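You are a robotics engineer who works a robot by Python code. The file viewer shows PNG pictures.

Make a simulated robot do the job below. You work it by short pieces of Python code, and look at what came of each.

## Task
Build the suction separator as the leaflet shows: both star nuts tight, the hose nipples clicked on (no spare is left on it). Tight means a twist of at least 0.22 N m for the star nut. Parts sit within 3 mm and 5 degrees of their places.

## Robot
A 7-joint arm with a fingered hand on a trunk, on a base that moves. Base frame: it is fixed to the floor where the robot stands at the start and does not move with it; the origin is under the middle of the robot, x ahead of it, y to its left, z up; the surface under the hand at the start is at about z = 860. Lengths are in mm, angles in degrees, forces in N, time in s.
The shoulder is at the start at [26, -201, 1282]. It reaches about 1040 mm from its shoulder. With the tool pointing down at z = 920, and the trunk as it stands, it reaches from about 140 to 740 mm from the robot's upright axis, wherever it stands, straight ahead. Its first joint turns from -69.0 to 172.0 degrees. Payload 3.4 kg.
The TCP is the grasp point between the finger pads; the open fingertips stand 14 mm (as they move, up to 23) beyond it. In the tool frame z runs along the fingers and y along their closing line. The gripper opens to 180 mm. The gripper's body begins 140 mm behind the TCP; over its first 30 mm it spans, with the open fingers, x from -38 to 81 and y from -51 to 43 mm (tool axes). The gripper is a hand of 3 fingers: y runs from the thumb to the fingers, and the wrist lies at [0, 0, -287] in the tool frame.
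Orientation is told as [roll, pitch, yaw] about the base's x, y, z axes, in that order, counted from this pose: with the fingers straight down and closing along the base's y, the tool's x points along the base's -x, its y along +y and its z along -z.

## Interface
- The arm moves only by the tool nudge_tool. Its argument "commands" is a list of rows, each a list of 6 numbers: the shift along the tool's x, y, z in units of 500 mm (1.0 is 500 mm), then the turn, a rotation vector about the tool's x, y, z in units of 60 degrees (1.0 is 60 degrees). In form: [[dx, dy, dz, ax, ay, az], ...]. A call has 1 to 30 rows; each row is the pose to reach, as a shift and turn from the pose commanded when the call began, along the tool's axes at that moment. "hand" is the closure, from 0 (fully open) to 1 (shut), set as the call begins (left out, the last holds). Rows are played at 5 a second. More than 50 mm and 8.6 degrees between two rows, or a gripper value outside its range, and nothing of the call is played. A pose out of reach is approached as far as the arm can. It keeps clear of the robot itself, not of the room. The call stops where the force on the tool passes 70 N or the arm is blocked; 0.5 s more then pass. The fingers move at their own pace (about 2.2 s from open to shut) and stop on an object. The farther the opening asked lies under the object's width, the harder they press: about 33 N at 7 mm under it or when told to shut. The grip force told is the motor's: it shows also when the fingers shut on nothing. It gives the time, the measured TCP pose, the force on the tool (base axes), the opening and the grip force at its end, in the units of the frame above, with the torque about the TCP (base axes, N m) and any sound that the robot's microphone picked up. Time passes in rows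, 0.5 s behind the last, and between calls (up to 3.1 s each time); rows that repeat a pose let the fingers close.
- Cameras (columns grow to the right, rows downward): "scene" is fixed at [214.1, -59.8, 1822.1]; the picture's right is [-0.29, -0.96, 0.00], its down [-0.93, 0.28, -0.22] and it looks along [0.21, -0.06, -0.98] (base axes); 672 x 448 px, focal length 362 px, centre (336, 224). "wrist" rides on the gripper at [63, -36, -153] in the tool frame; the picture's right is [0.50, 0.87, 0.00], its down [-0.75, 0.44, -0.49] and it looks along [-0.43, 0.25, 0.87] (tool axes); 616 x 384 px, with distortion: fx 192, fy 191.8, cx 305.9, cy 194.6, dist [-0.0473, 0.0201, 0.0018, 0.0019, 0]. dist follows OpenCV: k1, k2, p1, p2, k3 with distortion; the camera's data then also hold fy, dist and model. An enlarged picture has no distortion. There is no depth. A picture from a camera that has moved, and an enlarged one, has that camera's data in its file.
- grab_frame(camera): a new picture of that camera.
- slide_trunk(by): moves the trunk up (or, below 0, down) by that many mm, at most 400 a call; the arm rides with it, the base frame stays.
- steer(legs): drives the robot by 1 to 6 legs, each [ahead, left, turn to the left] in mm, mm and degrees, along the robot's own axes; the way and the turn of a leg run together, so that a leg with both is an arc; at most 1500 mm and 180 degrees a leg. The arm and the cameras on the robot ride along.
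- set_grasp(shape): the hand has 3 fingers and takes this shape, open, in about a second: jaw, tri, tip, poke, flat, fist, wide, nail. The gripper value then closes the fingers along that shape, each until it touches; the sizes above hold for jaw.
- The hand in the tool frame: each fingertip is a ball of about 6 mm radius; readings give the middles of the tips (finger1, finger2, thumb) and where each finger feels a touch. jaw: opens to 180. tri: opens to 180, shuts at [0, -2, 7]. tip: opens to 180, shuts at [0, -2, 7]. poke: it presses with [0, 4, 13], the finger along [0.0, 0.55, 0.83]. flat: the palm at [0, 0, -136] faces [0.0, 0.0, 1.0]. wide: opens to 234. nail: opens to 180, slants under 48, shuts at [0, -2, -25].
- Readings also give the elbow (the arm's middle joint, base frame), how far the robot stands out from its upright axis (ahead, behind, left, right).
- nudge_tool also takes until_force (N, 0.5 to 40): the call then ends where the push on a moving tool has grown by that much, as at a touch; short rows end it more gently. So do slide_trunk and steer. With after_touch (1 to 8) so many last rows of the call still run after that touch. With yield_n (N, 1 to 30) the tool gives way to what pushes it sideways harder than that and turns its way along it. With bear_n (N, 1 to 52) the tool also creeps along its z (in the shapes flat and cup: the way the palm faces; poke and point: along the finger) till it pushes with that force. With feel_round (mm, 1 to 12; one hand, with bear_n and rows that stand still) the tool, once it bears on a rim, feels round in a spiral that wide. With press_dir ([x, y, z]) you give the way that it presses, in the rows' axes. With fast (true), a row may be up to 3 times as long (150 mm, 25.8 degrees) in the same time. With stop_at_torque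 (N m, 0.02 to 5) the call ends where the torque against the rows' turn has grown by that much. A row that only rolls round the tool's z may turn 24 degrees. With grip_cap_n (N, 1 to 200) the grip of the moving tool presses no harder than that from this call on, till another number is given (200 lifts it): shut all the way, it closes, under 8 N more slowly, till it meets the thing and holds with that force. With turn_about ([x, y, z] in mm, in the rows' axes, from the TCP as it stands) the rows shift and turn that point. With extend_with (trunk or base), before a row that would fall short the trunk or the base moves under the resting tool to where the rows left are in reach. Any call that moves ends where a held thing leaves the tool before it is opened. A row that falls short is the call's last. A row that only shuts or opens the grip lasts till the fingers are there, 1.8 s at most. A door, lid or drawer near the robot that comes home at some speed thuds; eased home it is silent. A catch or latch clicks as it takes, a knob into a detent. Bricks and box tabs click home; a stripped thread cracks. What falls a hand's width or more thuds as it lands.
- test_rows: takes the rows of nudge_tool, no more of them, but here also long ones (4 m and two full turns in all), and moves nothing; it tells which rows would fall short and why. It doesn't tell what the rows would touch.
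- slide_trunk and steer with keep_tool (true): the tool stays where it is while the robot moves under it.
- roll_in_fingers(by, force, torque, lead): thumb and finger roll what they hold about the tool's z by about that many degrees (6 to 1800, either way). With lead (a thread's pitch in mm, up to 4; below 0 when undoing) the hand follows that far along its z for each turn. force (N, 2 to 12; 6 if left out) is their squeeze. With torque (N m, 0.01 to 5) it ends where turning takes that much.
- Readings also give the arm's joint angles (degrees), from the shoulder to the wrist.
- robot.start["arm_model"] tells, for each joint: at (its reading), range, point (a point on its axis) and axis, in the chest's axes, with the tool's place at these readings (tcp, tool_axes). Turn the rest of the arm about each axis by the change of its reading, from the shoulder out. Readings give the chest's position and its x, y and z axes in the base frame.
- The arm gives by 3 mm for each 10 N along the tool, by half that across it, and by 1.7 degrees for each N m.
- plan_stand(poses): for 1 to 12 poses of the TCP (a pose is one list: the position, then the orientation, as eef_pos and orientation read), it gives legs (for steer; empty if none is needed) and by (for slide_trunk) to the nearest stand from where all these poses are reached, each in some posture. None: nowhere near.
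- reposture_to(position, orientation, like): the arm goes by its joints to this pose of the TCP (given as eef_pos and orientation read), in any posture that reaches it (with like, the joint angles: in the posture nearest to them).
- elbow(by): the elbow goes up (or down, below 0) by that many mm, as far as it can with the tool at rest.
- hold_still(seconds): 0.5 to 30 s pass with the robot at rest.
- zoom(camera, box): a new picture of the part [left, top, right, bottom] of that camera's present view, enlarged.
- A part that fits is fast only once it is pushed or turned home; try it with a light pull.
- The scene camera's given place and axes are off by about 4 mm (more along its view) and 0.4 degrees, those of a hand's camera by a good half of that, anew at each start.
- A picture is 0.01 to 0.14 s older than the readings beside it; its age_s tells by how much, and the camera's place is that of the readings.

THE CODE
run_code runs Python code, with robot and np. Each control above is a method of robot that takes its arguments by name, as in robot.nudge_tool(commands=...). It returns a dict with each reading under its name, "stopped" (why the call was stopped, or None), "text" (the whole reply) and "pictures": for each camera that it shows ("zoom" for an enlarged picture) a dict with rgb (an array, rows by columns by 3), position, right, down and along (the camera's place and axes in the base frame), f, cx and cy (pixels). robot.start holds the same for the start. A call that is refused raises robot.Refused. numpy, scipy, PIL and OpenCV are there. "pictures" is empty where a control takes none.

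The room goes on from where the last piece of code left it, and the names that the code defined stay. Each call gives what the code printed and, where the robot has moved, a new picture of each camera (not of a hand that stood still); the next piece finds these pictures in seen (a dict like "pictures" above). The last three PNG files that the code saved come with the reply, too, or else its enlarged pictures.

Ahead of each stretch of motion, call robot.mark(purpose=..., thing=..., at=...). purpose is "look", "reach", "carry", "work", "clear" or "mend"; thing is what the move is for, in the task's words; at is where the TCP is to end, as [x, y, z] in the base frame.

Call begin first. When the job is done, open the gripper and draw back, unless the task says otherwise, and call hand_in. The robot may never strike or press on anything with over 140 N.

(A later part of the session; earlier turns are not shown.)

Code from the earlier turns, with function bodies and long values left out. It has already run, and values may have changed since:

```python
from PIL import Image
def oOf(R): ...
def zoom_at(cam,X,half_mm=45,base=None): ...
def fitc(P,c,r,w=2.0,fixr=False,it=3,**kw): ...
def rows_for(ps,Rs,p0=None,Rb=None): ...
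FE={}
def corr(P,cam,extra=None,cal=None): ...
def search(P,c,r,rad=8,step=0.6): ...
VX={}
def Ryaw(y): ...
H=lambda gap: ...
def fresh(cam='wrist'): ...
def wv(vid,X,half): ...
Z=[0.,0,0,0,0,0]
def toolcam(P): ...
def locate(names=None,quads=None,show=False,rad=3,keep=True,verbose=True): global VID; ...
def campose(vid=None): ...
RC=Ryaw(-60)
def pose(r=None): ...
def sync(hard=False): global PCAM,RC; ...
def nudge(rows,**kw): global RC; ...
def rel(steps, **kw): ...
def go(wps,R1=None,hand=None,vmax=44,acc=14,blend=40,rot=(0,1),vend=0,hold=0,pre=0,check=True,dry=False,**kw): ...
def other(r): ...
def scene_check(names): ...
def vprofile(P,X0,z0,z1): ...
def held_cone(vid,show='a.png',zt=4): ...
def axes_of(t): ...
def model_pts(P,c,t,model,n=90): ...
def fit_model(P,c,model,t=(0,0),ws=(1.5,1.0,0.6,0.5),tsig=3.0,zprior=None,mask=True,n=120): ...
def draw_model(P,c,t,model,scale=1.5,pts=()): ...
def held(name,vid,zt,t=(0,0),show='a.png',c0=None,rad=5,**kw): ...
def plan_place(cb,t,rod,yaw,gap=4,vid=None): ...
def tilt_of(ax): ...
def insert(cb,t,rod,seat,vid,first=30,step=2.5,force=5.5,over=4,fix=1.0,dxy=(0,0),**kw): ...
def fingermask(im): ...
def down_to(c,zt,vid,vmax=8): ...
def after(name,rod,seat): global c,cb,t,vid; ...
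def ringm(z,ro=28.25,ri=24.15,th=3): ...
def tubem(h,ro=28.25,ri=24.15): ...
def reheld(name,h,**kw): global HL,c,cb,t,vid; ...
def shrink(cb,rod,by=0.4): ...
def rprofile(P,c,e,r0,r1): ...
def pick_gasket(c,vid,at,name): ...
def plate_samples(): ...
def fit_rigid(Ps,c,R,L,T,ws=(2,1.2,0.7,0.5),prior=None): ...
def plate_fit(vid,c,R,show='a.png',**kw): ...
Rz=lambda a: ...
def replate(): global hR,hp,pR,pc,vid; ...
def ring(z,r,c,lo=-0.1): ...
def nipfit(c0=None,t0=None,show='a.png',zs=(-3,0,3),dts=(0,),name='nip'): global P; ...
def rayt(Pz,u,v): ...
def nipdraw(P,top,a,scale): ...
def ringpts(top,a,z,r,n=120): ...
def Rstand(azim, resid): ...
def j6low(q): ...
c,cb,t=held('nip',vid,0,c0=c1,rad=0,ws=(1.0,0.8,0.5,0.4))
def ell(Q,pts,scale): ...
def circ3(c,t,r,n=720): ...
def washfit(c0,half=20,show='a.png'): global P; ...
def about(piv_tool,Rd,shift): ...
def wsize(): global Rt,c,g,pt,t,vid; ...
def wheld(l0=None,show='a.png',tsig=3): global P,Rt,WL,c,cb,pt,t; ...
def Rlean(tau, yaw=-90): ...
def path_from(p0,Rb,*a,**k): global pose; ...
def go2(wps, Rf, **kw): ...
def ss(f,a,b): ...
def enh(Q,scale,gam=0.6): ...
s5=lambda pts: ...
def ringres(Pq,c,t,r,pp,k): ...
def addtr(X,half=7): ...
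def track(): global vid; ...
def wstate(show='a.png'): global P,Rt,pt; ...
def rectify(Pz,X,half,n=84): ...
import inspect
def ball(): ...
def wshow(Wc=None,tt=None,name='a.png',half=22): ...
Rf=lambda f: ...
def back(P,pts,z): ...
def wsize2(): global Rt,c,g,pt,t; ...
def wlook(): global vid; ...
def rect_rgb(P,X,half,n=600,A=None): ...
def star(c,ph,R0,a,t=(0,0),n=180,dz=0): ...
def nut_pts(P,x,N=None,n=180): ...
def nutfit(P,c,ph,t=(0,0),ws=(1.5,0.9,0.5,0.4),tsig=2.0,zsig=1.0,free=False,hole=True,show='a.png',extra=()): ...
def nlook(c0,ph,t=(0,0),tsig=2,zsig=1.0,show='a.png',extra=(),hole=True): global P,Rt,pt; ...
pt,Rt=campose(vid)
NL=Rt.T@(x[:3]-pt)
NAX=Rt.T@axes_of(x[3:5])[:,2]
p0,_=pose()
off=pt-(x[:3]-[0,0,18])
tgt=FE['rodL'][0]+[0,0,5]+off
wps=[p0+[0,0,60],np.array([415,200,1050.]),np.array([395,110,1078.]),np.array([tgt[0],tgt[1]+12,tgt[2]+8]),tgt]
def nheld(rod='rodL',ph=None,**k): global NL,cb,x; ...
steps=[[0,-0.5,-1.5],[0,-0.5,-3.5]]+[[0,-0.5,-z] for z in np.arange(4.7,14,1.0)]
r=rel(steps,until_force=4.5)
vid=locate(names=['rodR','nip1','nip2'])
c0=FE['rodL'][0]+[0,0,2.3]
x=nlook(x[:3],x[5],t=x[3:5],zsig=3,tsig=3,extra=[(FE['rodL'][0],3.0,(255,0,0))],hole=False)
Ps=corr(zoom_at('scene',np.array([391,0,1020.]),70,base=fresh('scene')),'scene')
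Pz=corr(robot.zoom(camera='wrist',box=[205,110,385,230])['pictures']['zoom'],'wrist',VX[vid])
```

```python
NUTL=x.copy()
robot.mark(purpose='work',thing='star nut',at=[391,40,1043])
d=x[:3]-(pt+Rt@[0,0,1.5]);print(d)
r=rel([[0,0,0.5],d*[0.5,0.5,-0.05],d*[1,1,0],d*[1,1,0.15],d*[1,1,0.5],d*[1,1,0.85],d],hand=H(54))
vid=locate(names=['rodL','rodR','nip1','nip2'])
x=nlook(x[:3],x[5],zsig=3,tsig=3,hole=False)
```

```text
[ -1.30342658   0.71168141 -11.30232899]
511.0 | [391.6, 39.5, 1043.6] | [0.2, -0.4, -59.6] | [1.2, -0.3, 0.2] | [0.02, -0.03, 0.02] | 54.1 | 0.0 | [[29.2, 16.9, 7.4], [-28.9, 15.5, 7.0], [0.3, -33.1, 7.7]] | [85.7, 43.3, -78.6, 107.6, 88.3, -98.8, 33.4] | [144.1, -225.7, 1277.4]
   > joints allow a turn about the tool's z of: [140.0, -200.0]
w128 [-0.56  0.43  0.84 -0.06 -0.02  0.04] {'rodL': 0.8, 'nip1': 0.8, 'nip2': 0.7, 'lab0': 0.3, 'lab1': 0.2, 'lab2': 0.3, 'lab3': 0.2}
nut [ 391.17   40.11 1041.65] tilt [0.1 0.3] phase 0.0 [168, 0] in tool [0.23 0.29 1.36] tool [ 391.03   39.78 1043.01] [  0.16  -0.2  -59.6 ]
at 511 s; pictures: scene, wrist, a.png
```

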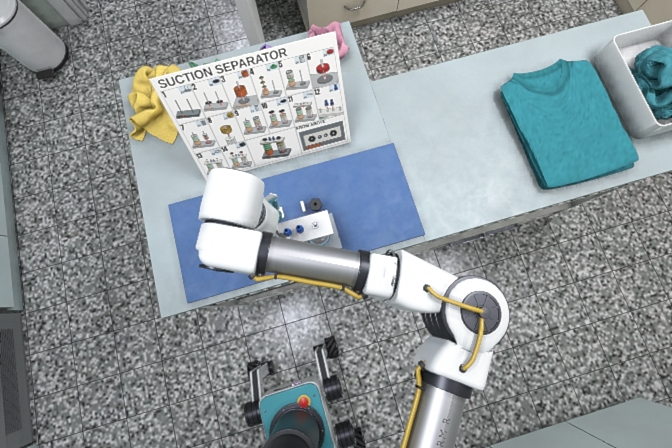

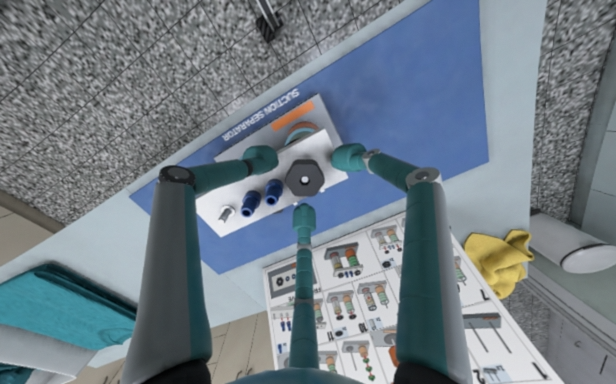

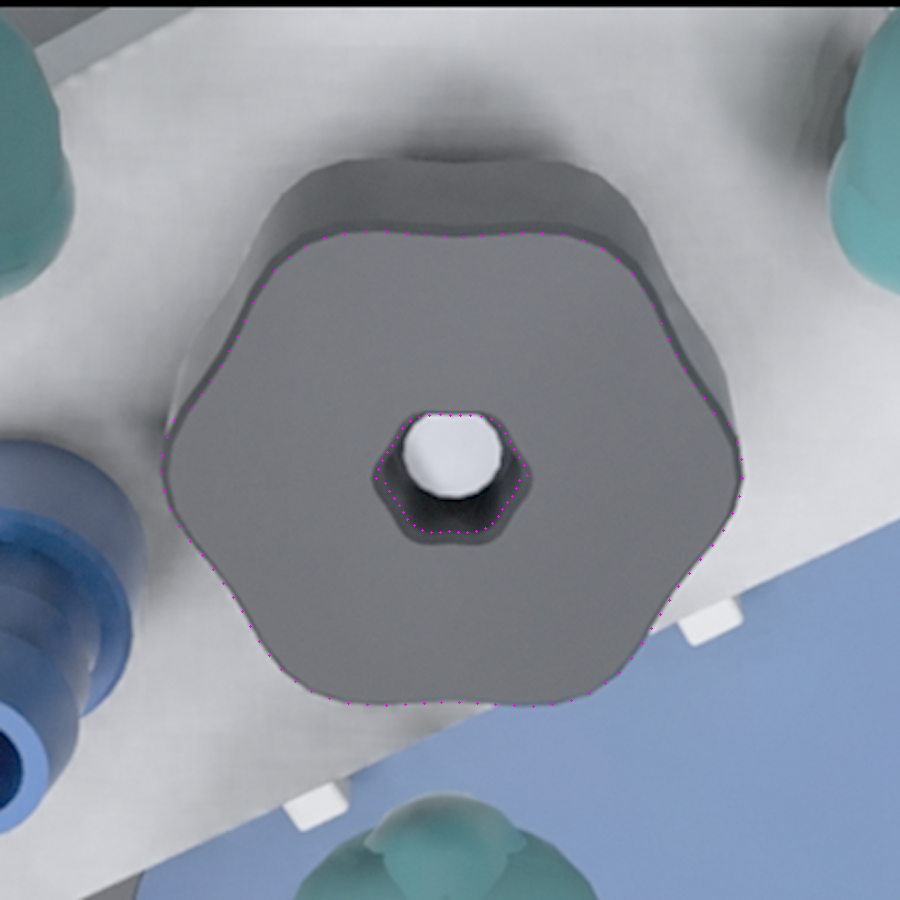

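```python
r=robot.roll_in_fingers(by=20,force=6,lead=1.25);other(r);print(r['text'])
vid=locate(names=['rodL','rodR','nip1','nip2'])
P=wv(vid,x[:3],25)
def nphase(P,c):
    best=None
    for ph in range(0,60,6):
        try:xx,info,_=nutfit(P,c,ph,ws=(0.8,0.5),tsig=0.3,zsig=2,hole=False,show=None)
        except Exception:continue
        if best is None or info[0]>best[0]:best=(info[0],xx)
    return best[1]
xx=nphase(P,x[:3]);x=nlook(xx[:3],xx[5],zsig=3,tsig=1,hole=False)
```

```text
517.3 | [391.7, 39.8, 1043.5] | [0.0, -0.1, -79.8] | [0.9, -1.0, -0.4] | [0.0, 0.02, 0.01] | 43.5 | 0.1 | [[23.4, 13.5, 6.8], [-24.8, 13.5, 6.7], [-0.3, -27.6, 6.3]] | [82.2, 42.6, -74.4, 107.4, 86.5, -101.3, 53.4] | [145.4, -221.1, 1265.7]
   > mean force: [-0.33, -0.3, 0.16]
   > fingers rolled: 20.0
   > strokes: 1
   base [-182.3, 215.8, 0.0] chest [-174.6, 210.4, 1302.7] [-406.0, 136.0]
t: 517.3
eef_pos: [391.7, 39.8, 1043.5]
orientation: [0.0, -0.1, -79.8]
contact_force: [0.9, -1.0, -0.4]
mean force: [-0.33, -0.3, 0.16]
torque: [0.0, 0.02, 0.01]
finger_gap: 43.5
grip_force: 0.1
shape: tip
fingertips: [[23.4, 13.5, 6.8], [-24.8, 13.5, 6.7], [-0.3, -27.6, 6.3]]
joint angles: [82.2, 42.6, -74.4, 107.4, 86.5, -101.3, 53.4]
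elbow: [145.4, -221.1, 1265.7]
trunk travel left (down, up): [-406.0, 136.0]
robot x, y, heading: [-182.3, 215.8, 0.0]
stands out: [628.0, 275.0, 269.0, 521.0]
chest position: [-174.6, 210.4, 1302.7]
chest axes: [[0.9999, 0.0009, -0.0156], [-0.0008, 1.0, 0.0041], [0.0156, -0.0041, 0.9999]]
fingers rolled: 20.0
strokes: 1
w129 [-0.04  0.81  0.64 -0.02  0.05  0.03] {'rodL': 1.0, 'nip1': 0.6, 'nip2': 0.7, 'lab0': 0.3, 'lab1': 0.3, 'lab2': 0.0, 'lab3': 0.1}
nut [ 391.3    39.94 1041.11] tilt [ 0.4 -0.3] phase 40.6 [161, 0] in tool [-0.46 -0.07  1.6 ] tool [ 391.28   40.4  1042.7 ] [ 7.000e-02 -1.000e-02 -7.985e+01]
at 517 s; pictures: scene, wrist, a.png
```

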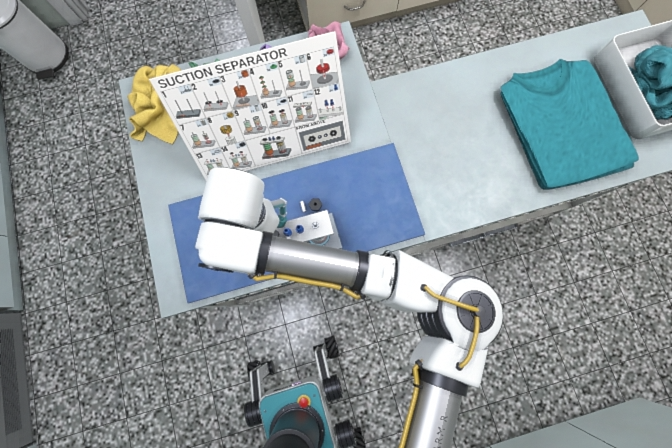

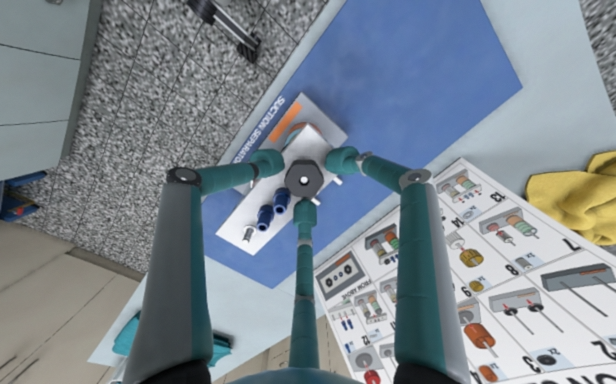

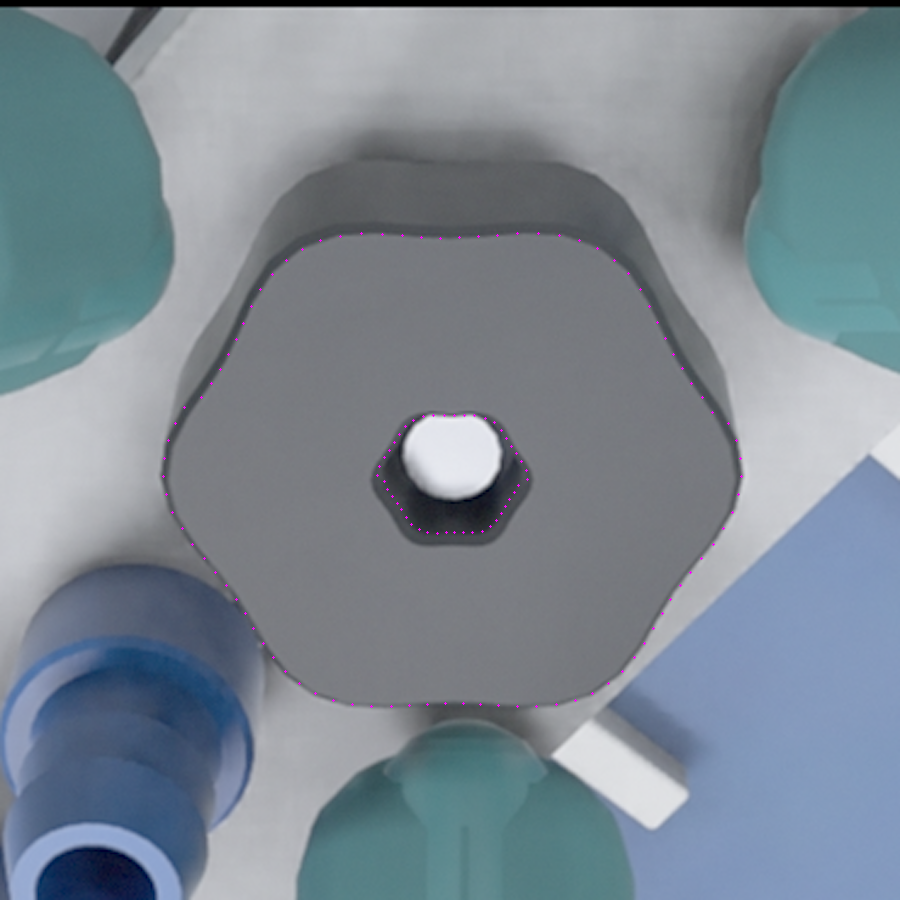

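```python
def tipdepth(rod):
    # nut top over the rod's tip, from one picture
    c1=search(P,FE[rod][0],3.0,rad=1.5,step=0.25);c2,r2,q=fitc(P,c1,3.1,w=0.5)
    o=P['position'];dv=c2-o;k=((x[:2]-o[:2])@dv[:2])/(dv[:2]@dv[:2]);tip=o+k*dv
    print('nut top over rod tip',round(x[2]-tip[2],2),'side',np.linalg.norm(tip[:2]-x[:2]).round(2),'r',round(r2,2),round(q,2));return x[2]-tip[2]
tipdepth('rodL')
def yawrows(y0,y1,shift=None,step=22,ease=True,pre=0,sh=(0,1)):
    # rows that turn the tool from yaw y0 to y1 about the vertical, with a shift along the way
    tot=y1-y0;v=[step*0.45,step*0.8] if ease else []
    n=max(0,int(np.ceil((abs(tot)-2*sum(v))/step)));v=np.array(v+[step]*n+v[::-1]);f=np.cumsum(v)/v.sum()
    p0,Rb=pose();shift=np.zeros(3) if shift is None else np.array(shift,float);s=Rb.T@shift/500
    return [list(s*ss((i+1)/len(f),*sh))+[0,0,-tot*fi/60] for i,fi in enumerate(f)]
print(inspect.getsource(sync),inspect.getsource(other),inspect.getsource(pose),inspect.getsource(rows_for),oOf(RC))
d=np.r_[(x[:3]-pt)[:2],1058.2-pt[2]];print(d)
print(robot.test_rows(commands=yawrows(-80,120,d))['text'])
```

```text
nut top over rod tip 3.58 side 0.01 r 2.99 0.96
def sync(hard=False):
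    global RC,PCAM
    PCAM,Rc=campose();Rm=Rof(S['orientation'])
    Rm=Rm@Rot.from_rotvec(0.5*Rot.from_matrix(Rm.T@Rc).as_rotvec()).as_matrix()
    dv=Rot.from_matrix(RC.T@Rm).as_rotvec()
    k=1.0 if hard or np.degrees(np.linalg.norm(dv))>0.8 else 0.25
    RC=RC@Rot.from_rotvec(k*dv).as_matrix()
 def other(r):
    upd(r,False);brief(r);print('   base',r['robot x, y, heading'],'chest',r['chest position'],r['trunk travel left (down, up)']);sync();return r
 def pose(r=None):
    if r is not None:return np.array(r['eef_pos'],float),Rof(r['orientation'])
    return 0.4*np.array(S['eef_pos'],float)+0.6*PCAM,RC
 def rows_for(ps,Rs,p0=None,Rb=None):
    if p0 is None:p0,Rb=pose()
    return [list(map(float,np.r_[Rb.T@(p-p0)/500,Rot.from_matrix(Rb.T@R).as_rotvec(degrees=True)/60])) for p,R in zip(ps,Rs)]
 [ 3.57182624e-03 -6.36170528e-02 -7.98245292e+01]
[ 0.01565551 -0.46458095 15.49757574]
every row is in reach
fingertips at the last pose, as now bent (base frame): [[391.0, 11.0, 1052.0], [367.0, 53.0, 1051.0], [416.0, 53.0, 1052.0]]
at 517 s; pictures: scene, wrist
```

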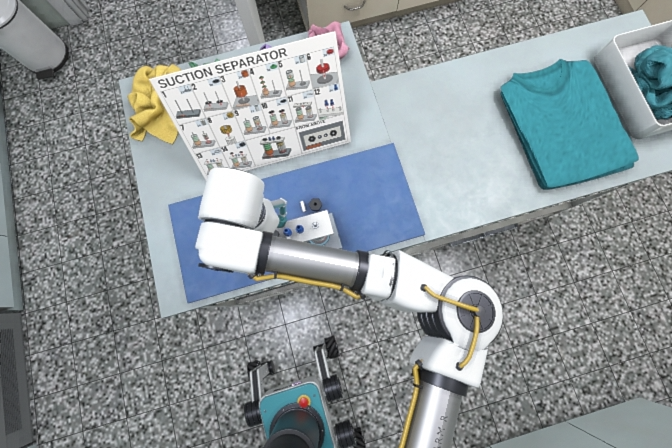

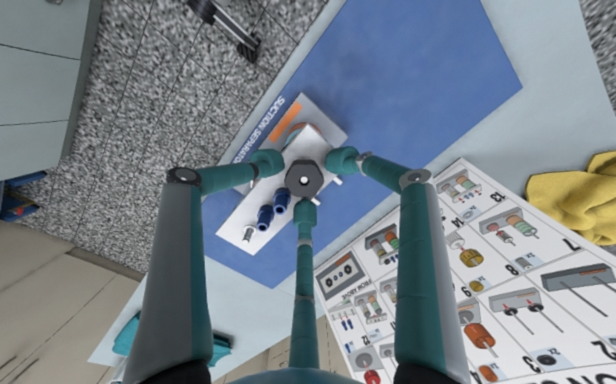

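```python
p0,Rb=pose();s=Rb.T@d/500
r=nudge([list(s*f)+[0,0,-a/60] for f,a in ((0.3,3),(0.75,9),(1,15))])
rows=[[0,0,0,0,0,-a/60] for a in (4,9,15)]
rows+=[[0,0,0,0,0,-15/60+q[5]] for q in yawrows(-50,120)]
r=nudge(rows,hand=H(10),grip_cap_n=8)
vid=locate(names=['rodL','rodR','nip1','nip2'])
x=nlook(x[:3],x[5],zsig=0.3,tsig=0.3,hole=False)
```

```text
518.4 | [391.6, 41.0, 1059.3] | [0.1, 0.3, -64.9] | [0.1, 0.2, 0.4] | [0.0, 0.01, 0.0] | 43.9 | 0.0 | [[23.4, 13.5, 6.8], [-24.8, 13.5, 6.7], [-0.3, -27.6, 6.3]] | [83.3, 42.6, -73.5, 107.1, 87.9, -102.5, 38.6] | [140.7, -222.9, 1272.1]
   > joints allow a turn about the tool's z of: [130.0, -210.0]
521.6 | [391.7, 38.4, 1059.6] | [0.0, -0.1, 120.5] | [0.7, 0.4, -0.4] | [0.03, 0.0, 0.01] | 10.3 | 0.1 | [[10.5, 5.5, 7.1], [-10.6, 6.3, 6.5], [-0.5, -12.8, 7.2]] | [84.3, 42.6, -74.4, 107.0, 88.5, -102.2, -146.9] | [144.2, -223.8, 1275.7]
   > joints allow a turn about the tool's z of: [320.0, -20.0]
w130 [-0.51 -1.31 -0.54  0.1  -0.01  0.02] {'rodL': 0.2, 'rodR': 0.8, 'nip1': 1.0}
nut [ 390.88   39.54 1041.13] tilt [0. 0.] phase 40.0 [31, 0] in tool [-1.46  0.78 17.66] tool [ 392.29   38.69 1058.79] [1.0000e-02 3.0000e-02 1.2047e+02]
at 522 s; pictures: scene, wrist, a.png
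```

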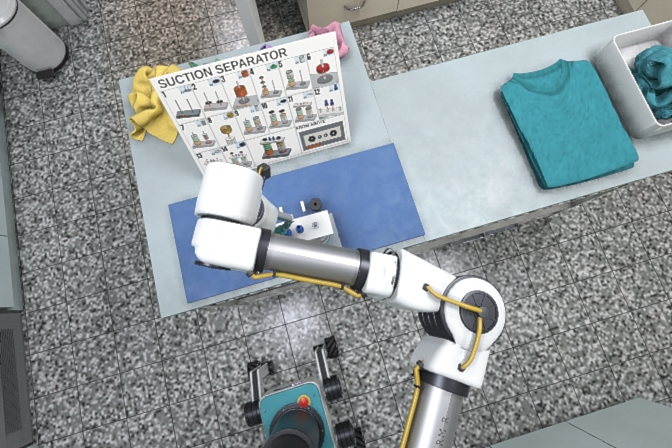

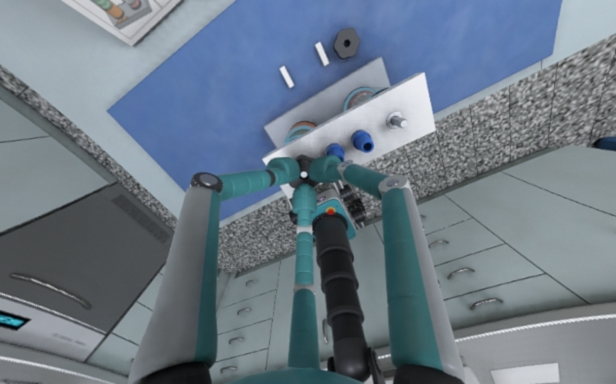

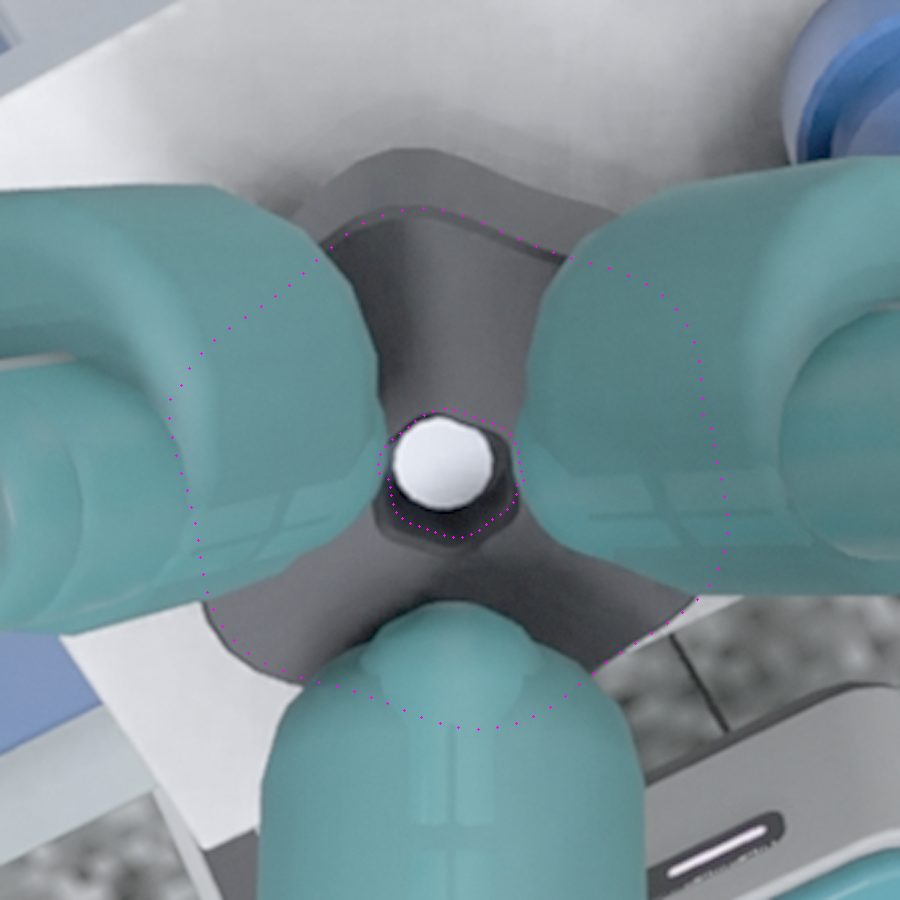

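```python
p0,Rb=pose();s=Rb.T@np.array([-0.6,0.7,-2.5])/500
rows=[list(s*0.7)+[0,0,0],list(s)+[0,0,0],list(s)+[0,0,0]]+[list(s)+[0,0,q[5]] for q in yawrows(120,-180,step=21)]
print(len(rows),robot.test_rows(commands=rows)['text'])
r=nudge(rows,bear_n=6,stop_at_torque=0.18);print(r['stopped'])
sync(True)
vid=locate(names=['rodL','rodR','nip1','nip2'])
P=wv(vid,x[:3],25);c0=np.r_[FE['rodL'][0][:2],1040.5]
xx=nphase(P,c0);x=nlook(xx[:3],xx[5],zsig=1,tsig=0.3,hole=False);tipdepth('rodL')
```

```text
19 every row is in reach
fingertips at the last pose, as now bent (base frame): [[401.0, 34.0, 1049.0], [381.0, 34.0, 1049.0], [391.0, 52.0, 1049.0]]
526.2 | [389.9, 38.1, 1055.8] | [0.1, 0.3, -179.5] | [0.7, -0.6, 4.8] | [0.01, -0.03, 0.02] | 7.4 | 0.0 | [[7.4, 3.1, 5.1], [-5.6, 4.0, 5.8], [-0.1, -6.7, 6.8]] | [74.1, 39.7, -61.6, 107.3, 81.9, -110.3, 152.4] | [148.9, -208.5, 1224.5]
   > touch: [[6.3, 4.6, 13.0], [-6.1, 3.2, 12.9], [-1.0, -8.4, 13.4]]
   > joints allow a turn about the tool's z of: [20.0, -320.0]
None
w131 [ 0.41 -0.68 -0.21  0.04  0.03 -0.01] {'nip1': 0.3, 'nip2': 0.3}
nut [ 392.16   40.79 1043.75] tilt [-0.  0.] phase 35.1 [29, 0] in tool [ 0.59 -0.89 10.63] tool [ 391.49   39.91 1054.37] [ 9.0000e-02  4.9000e-01 -1.7958e+02]
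nut top over rod tip 4.78 side 1.46 r 2.79 0.38
at 526 s; pictures: scene, wrist, a.png
```

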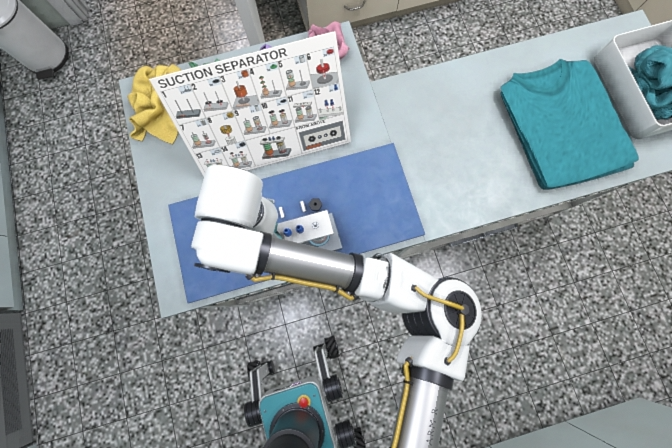

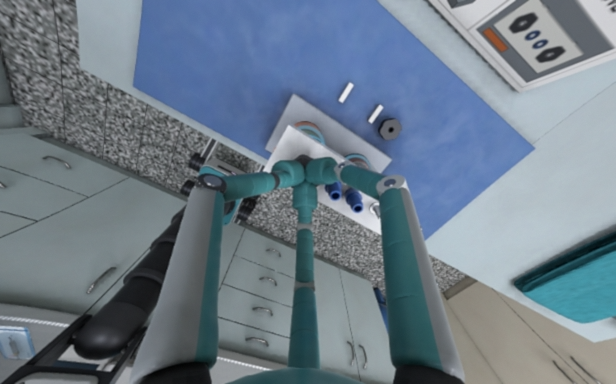

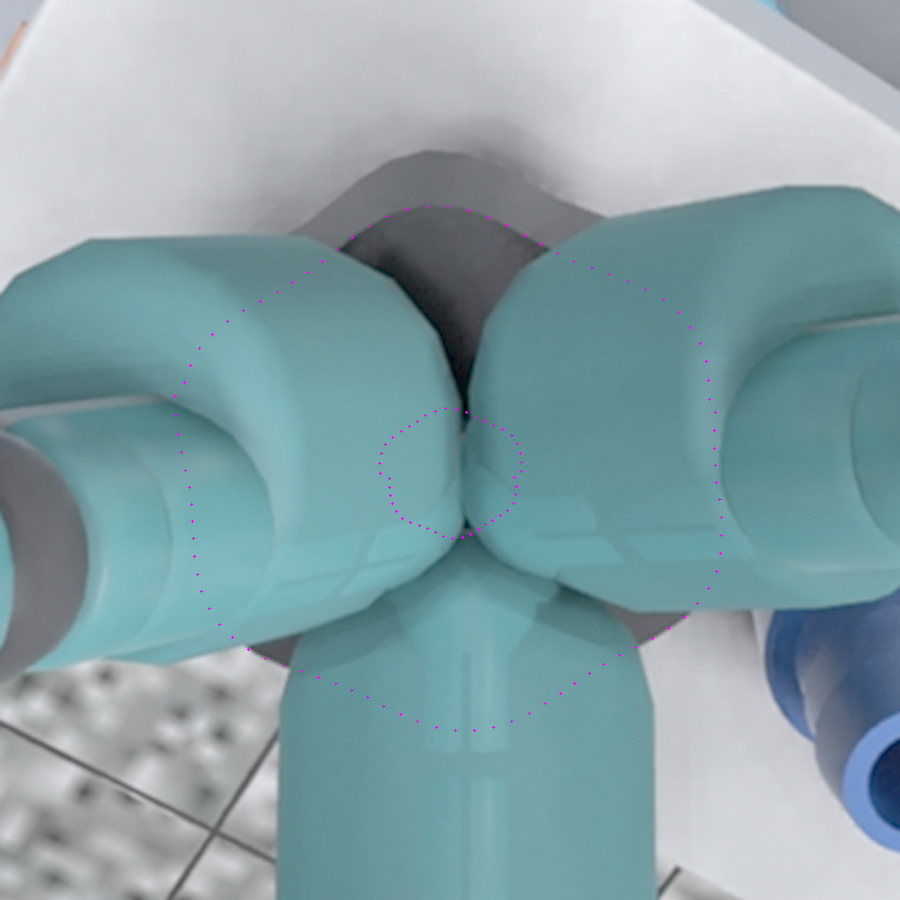

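```python
r=nudge([[0,0,-3.5/500,0,0,0]]+[[0,0,-5/500,0,0,q[5]] for q in yawrows(-180,-40)])
sync(True)
vid=locate(names=['rodL','rodR','nip1','nip2'])
def nut_on(rod,z0,show='a.png'):
    global P,x,pt,Rt
    c0=np.r_[FE[rod][0][:2],z0];P=wv(vid,c0,25);best=None
    for ph in range(0,60,5):
        for dz in (-1.5,0,1.5):
            try:xx,info,_=nutfit(P,c0+[0,0,dz],ph,ws=(0.7,0.4),tsig=0.2,zsig=1,hole=True,show=None)
            except Exception:continue
            if best is None or sum(info)>best[0]:best=(sum(info),xx)
    x,info,_=nutfit(P,best[1][:3],best[1][5],ws=(0.5,0.4),tsig=0.2,zsig=1,show=show,extra=[(FE[rod][0],3.0,(255,0,0))]);pt,Rt=campose(vid)
    print('nut',x[:3].round(2),'phase',round(x[5]%60,1),info,'in tool',(Rt.T@(x[:3]-pt)).round(2),'tool',pt.round(2),oOf(Rt).round(1))
    try:tipdepth(rod)
    except Exception as e:print(e)
nut_on('rodL',1040.7)
```

```text
528.6 | [391.3, 40.7, 1057.5] | [0.0, 0.0, -40.0] | [0.3, 0.3, 0.3] | [-0.02, -0.01, -0.02] | 10.5 | 0.1 | [[10.4, 5.4, 8.5], [-9.6, 6.2, 7.9], [-0.4, -12.6, 6.4]] | [83.1, 42.4, -73.5, 107.2, 87.7, -102.7, 13.6] | [145.3, -221.3, 1272.1]
   > joints allow a turn about the tool's z of: [160.0, -180.0]
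w132 [-0.75 -0.3  -0.04  0.02 -0.05 -0.01] {'rodL': 0.2}
nut [ 391.6    39.93 1040.62] phase 36.3 [50, 41] in tool [-1.04  0.6  16.3 ] tool [ 390.46   40.15 1056.92] [ -0.1   0.1 -40. ]
nut top over rod tip 3.65 side 0.01 r 3.0 1.0
at 529 s; pictures: scene, wrist, a.png
```

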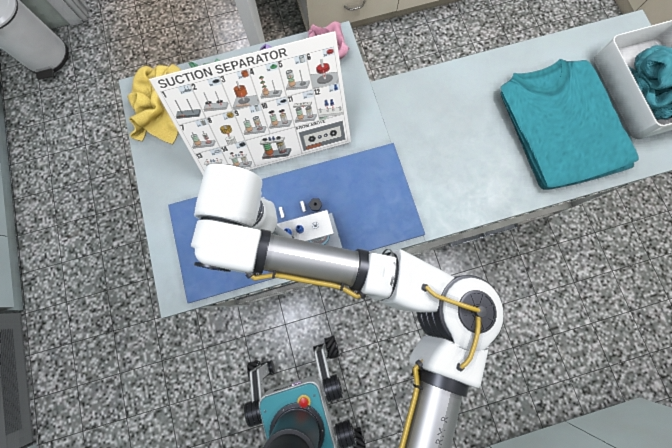

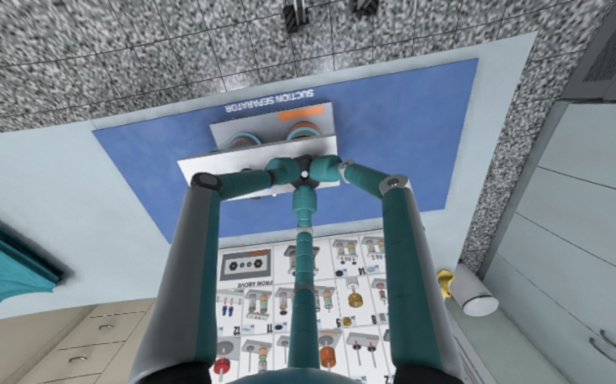

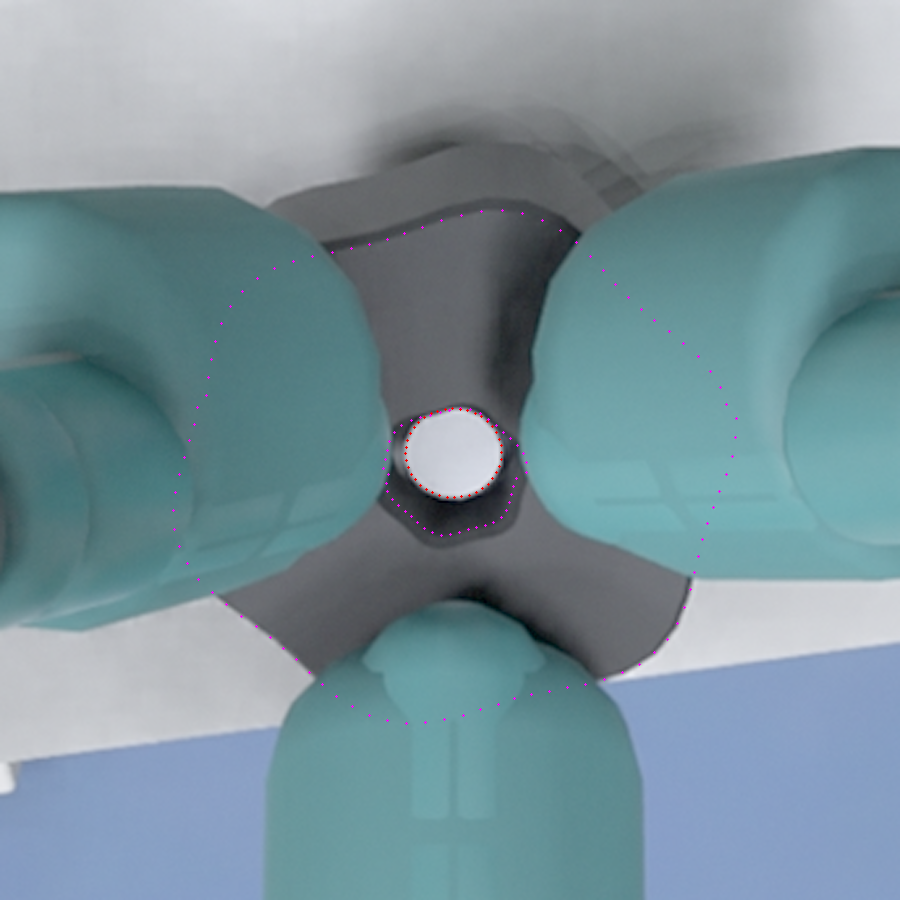

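```python
robot.mark(purpose='work',thing='star nut',at=[391,40,1042])
d=np.r_[FE['rodL'][0][:2]+[0.2,0]-pt[:2],1042.6-pt[2]];print(d)
p0,Rb=pose();s=Rb.T@d/500
r=nudge([Z]+[list(s*[1,1,f])+[0,0,-a/60] for f,a in ((0.05,2),(0.35,4),(0.75,5.5),(1,6))],hand=H(44))
vid=locate(names=['rodL','rodR','nip1','nip2'])
nut_on('rodL',1041.2)
```

```text
[  0.79176828  -0.07514233 -14.32162165]
530.8 | [391.4, 38.7, 1042.3] | [0.3, -0.1, -33.7] | [-0.5, 0.2, -0.1] | [-0.02, 0.03, -0.01] | 41.9 | 0.1 | [[23.5, 14.8, 7.9], [-23.9, 13.8, 8.3], [0.3, -29.5, 7.5]] | [81.9, 42.7, -74.0, 107.4, 86.3, -101.4, 7.1] | [144.0, -221.9, 1265.9]
   > joints allow a turn about the tool's z of: [160.0, -170.0]
w133 [ 0.79 -0.46  0.57  0.03  0.05 -0.01] {'rodL': 0.5, 'nip2': 0.7}
nut [ 391.28   40.13 1041.34] phase 36.0 [170, 55] in tool [0.22 0.75 1.84] tool [ 391.05   39.38 1043.18] [  0.1  -0.  -33.5]
nut top over rod tip 3.61 side 0.02 r 3.0 0.96
at 531 s; pictures: scene, wrist, a.png
```

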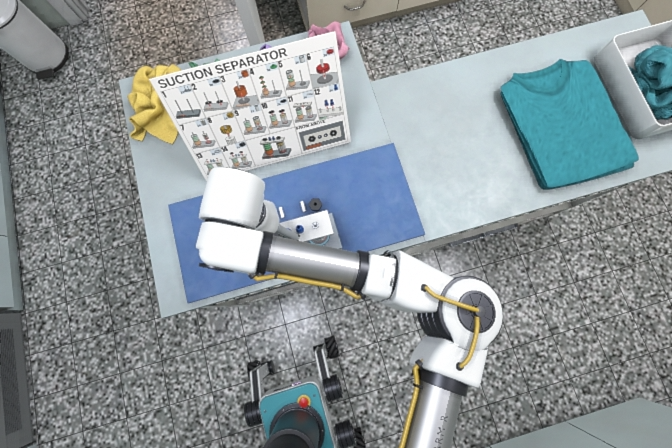

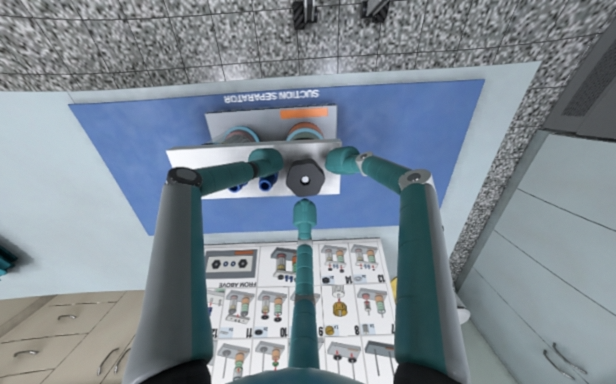

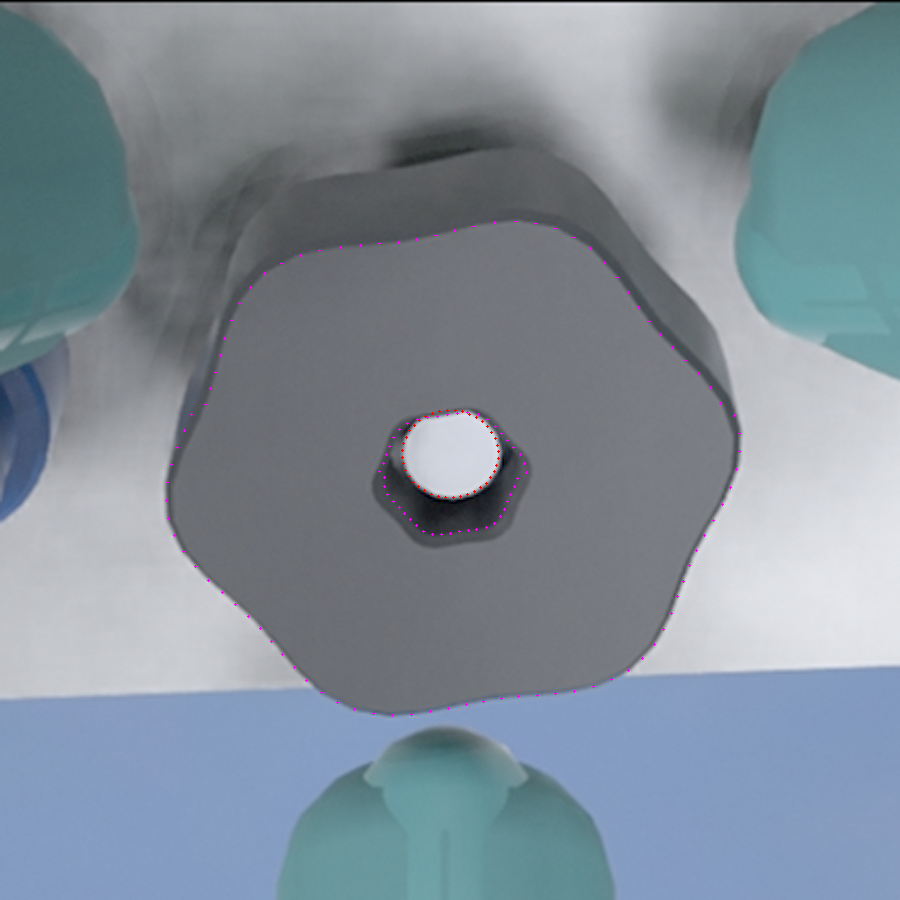

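```python
def quiet(rows,**kw):
    import io,contextlib
    with contextlib.redirect_stdout(io.StringIO()):r=nudge(rows,**kw)
    return r
def say(r,tag=''):
    print(tag,r['t'],r['eef_pos'],r['orientation'],'F',r['contact_force'],'T',r['torque'],'gap',r['finger_gap'],r['grip_force'],r['stopped'],[l for l in r['text'].split('\n') if 'sound' in l or 'heard' in l])
def turn(deg,dz=-0.18,cap=8,tq=0.14,dxy=(0,0),wait=2,fr=(0.27,0.70,1.0)):
    p0,Rb=pose();s=Rb.T@np.array([dxy[0],dxy[1],0])/500
    rows=[list(s)+[0,0,0]]*wait+[list(s+[0,0,-dz*f/500])+[0,0,deg*f/60] for f in fr]
    r=quiet(rows,hand=1.0,grip_cap_n=cap,stop_at_torque=tq);say(r,'turn');return r
def unturn(deg,shift=(0,0,0),gap=43):
    p0,Rb=pose();s=Rb.T@np.array(shift,float)/500
    rows=[Z]+[list(s*f)+[0,0,-deg*f/60] for f in (0.27,0.70,1.0)]
    r=quiet(rows,hand=H(gap));say(r,'back');return r
r=turn(51.5,dxy=(0.1,0.4))
print(r['fingertips'],r.get('touch'))
vid=locate(names=['rodL','rodR','nip1','nip2'])
nut_on('rodL',1041.2)
```

```text
turn 533.1 [390.6, 39.7, 1043.1] [0.3, -0.2, -85.5] F [-1.5, -2.6, 0.0] T [-0.01, 0.01, 0.0] gap 30.3 7.8 None []
[[19.1, 10.9, 7.3], [-18.1, 10.3, 6.4], [0.3, -21.5, 7.6]] [[15.3, 8.4, 7.2], [-13.8, 9.6, 7.4], [-0.3, -18.1, 7.3]]
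w134 [ 0.34 -1.56  0.26  0.11  0.02  0.01] {'rodL': 0.4, 'nip1': 0.5, 'nip2': 1.0}
nut [ 391.28   39.83 1041.09] phase 45.1 [123, 52] in tool [0.07 0.   1.03] tool [ 391.27   39.76 1042.11] [  0.3   0.  -85.5]
nut top over rod tip 3.46 side 0.03 r 2.98 0.97
at 533 s; pictures: scene, wrist, a.png
```

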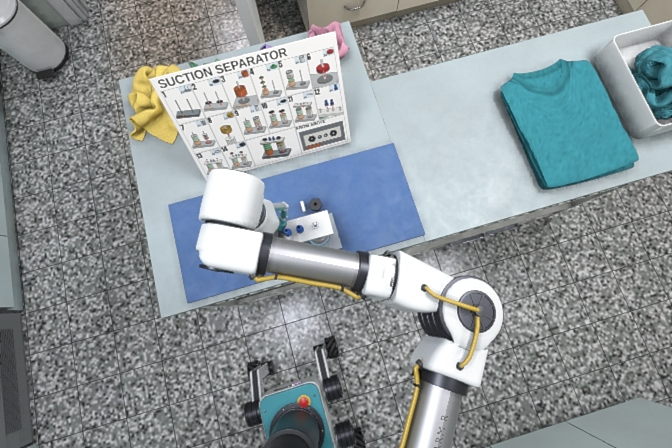

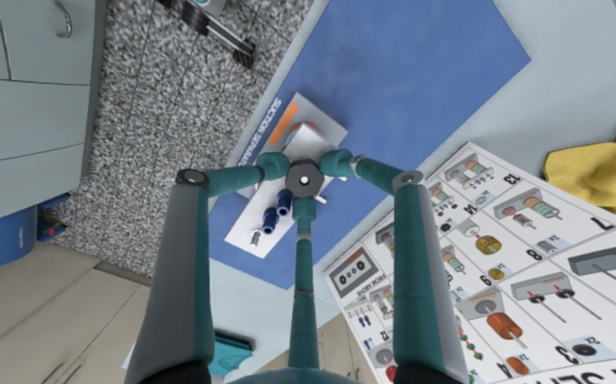

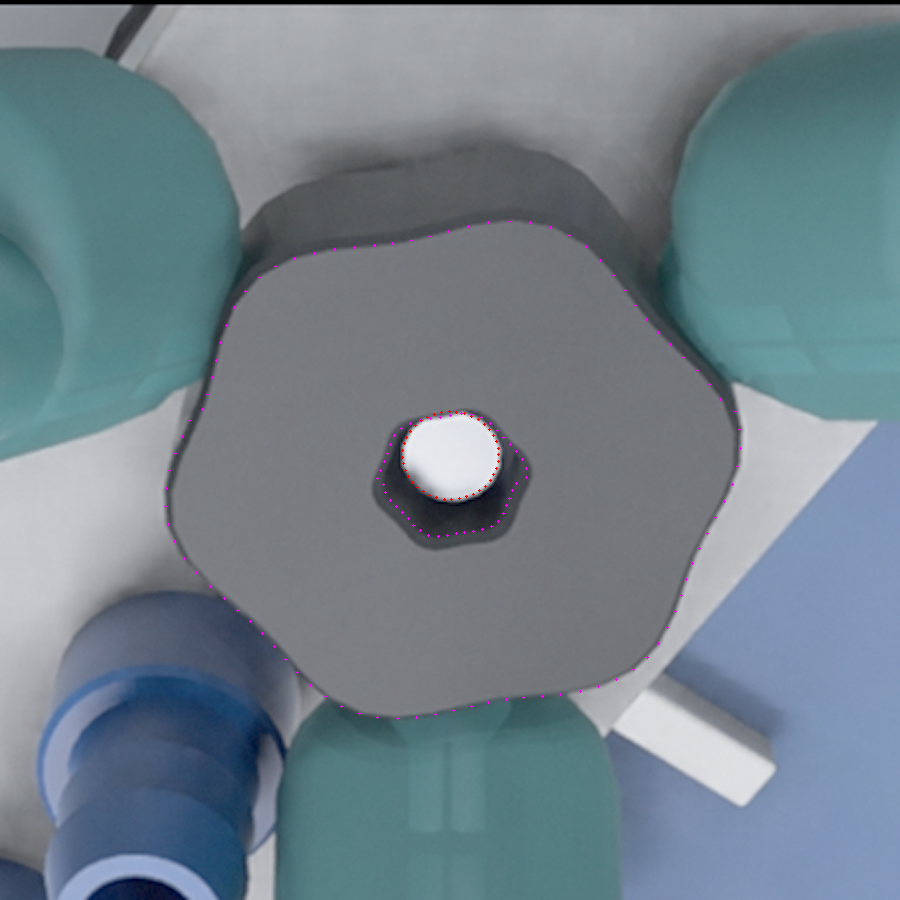

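```python
def strokes(n,y0,deg=51.5,last=None,tq=0.14):
    r=last
    for i in range(n):
        F=np.array(r['contact_force']);sh=np.clip(F/18,-0.3,0.3)*[1,1,1]
        back=y0-oOf(RC)[2];unturn(back,sh)
        r=turn(deg,tq=tq)
        if r['stopped']:break
    return r
r=strokes(6,-34,last=r)
vid=locate(names=['rodL','rodR','nip1','nip2'])
nut_on('rodL',1040.0)
```

```text
back 535.3 [391.0, 40.2, 1043.4] [0.1, -0.2, -33.9] F [-0.4, 0.7, -0.8] T [0.0, -0.01, 0.0] gap 42.7 0.1 None []
turn 537.7 [392.0, 41.2, 1043.5] [0.3, -0.2, -85.3] F [-1.1, -0.2, -0.2] T [-0.01, 0.01, 0.01] gap 31.4 8.3 None []
back 540.0 [391.8, 39.0, 1043.8] [-0.1, -0.2, -33.7] F [-0.4, 0.9, 0.2] T [0.0, -0.01, -0.02] gap 42.1 0.0 None []
turn 542.2 [392.3, 38.9, 1043.2] [0.2, 0.0, -85.3] F [-1.0, -0.9, 1.8] T [-0.01, -0.01, 0.06] gap 31.9 8.2 None []
back 544.4 [391.6, 40.7, 1043.1] [0.3, 0.2, -33.8] F [-0.6, 0.6, 0.2] T [0.02, 0.0, 0.02] gap 42.9 0.1 None []
turn 546.7 [391.1, 41.1, 1043.1] [0.2, -0.2, -85.7] F [1.1, 0.3, 0.8] T [-0.01, -0.02, 0.06] gap 32.5 5.5 None []
back 548.9 [391.6, 39.7, 1043.7] [0.0, 0.0, -33.8] F [-0.3, -0.2, -0.9] T [-0.01, 0.0, -0.03] gap 42.6 0.1 None []
turn 551.2 [391.1, 39.7, 1042.9] [-0.1, 0.0, -85.5] F [-0.3, 0.7, 0.1] T [0.03, 0.0, 0.03] gap 32.4 7.8 None []
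back 553.4 [391.6, 39.6, 1042.9] [0.1, 0.1, -34.2] F [0.3, 0.8, -0.5] T [-0.02, -0.04, -0.01] gap 43.3 0.1 None []
turn 555.7 [390.3, 40.2, 1041.9] [0.1, 0.1, -85.7] F [0.0, -2.5, 0.3] T [0.0, 0.02, 0.04] gap 33.3 8.0 None []
back 557.9 [392.0, 38.6, 1042.3] [0.1, -0.1, -34.0] F [0.5, -0.7, -0.3] T [0.0, 0.01, 0.01] gap 43.3 0.0 None []
turn 559.9 [390.6, 39.7, 1040.9] [0.3, -0.2, -85.5] F [-1.2, -2.9, -0.9] T [-0.04, 0.0, 0.03] gap 33.8 7.0 None []
w135 [-0.77  0.28  0.51 -0.01 -0.03 -0.04] {'rodL': 1.1, 'nip1': 0.2, 'nip2': 0.6}
nut [ 391.26   39.98 1040.14] phase 42.3 [131, 54] in tool [ 0.29 -0.03  1.02] tool [ 391.31   39.7  1041.16] [  0.2  -0.1 -85.4]
nut top over rod tip 2.37 side 0.01 r 3.01 1.0
at 560 s; pictures: scene, wrist, a.png
```

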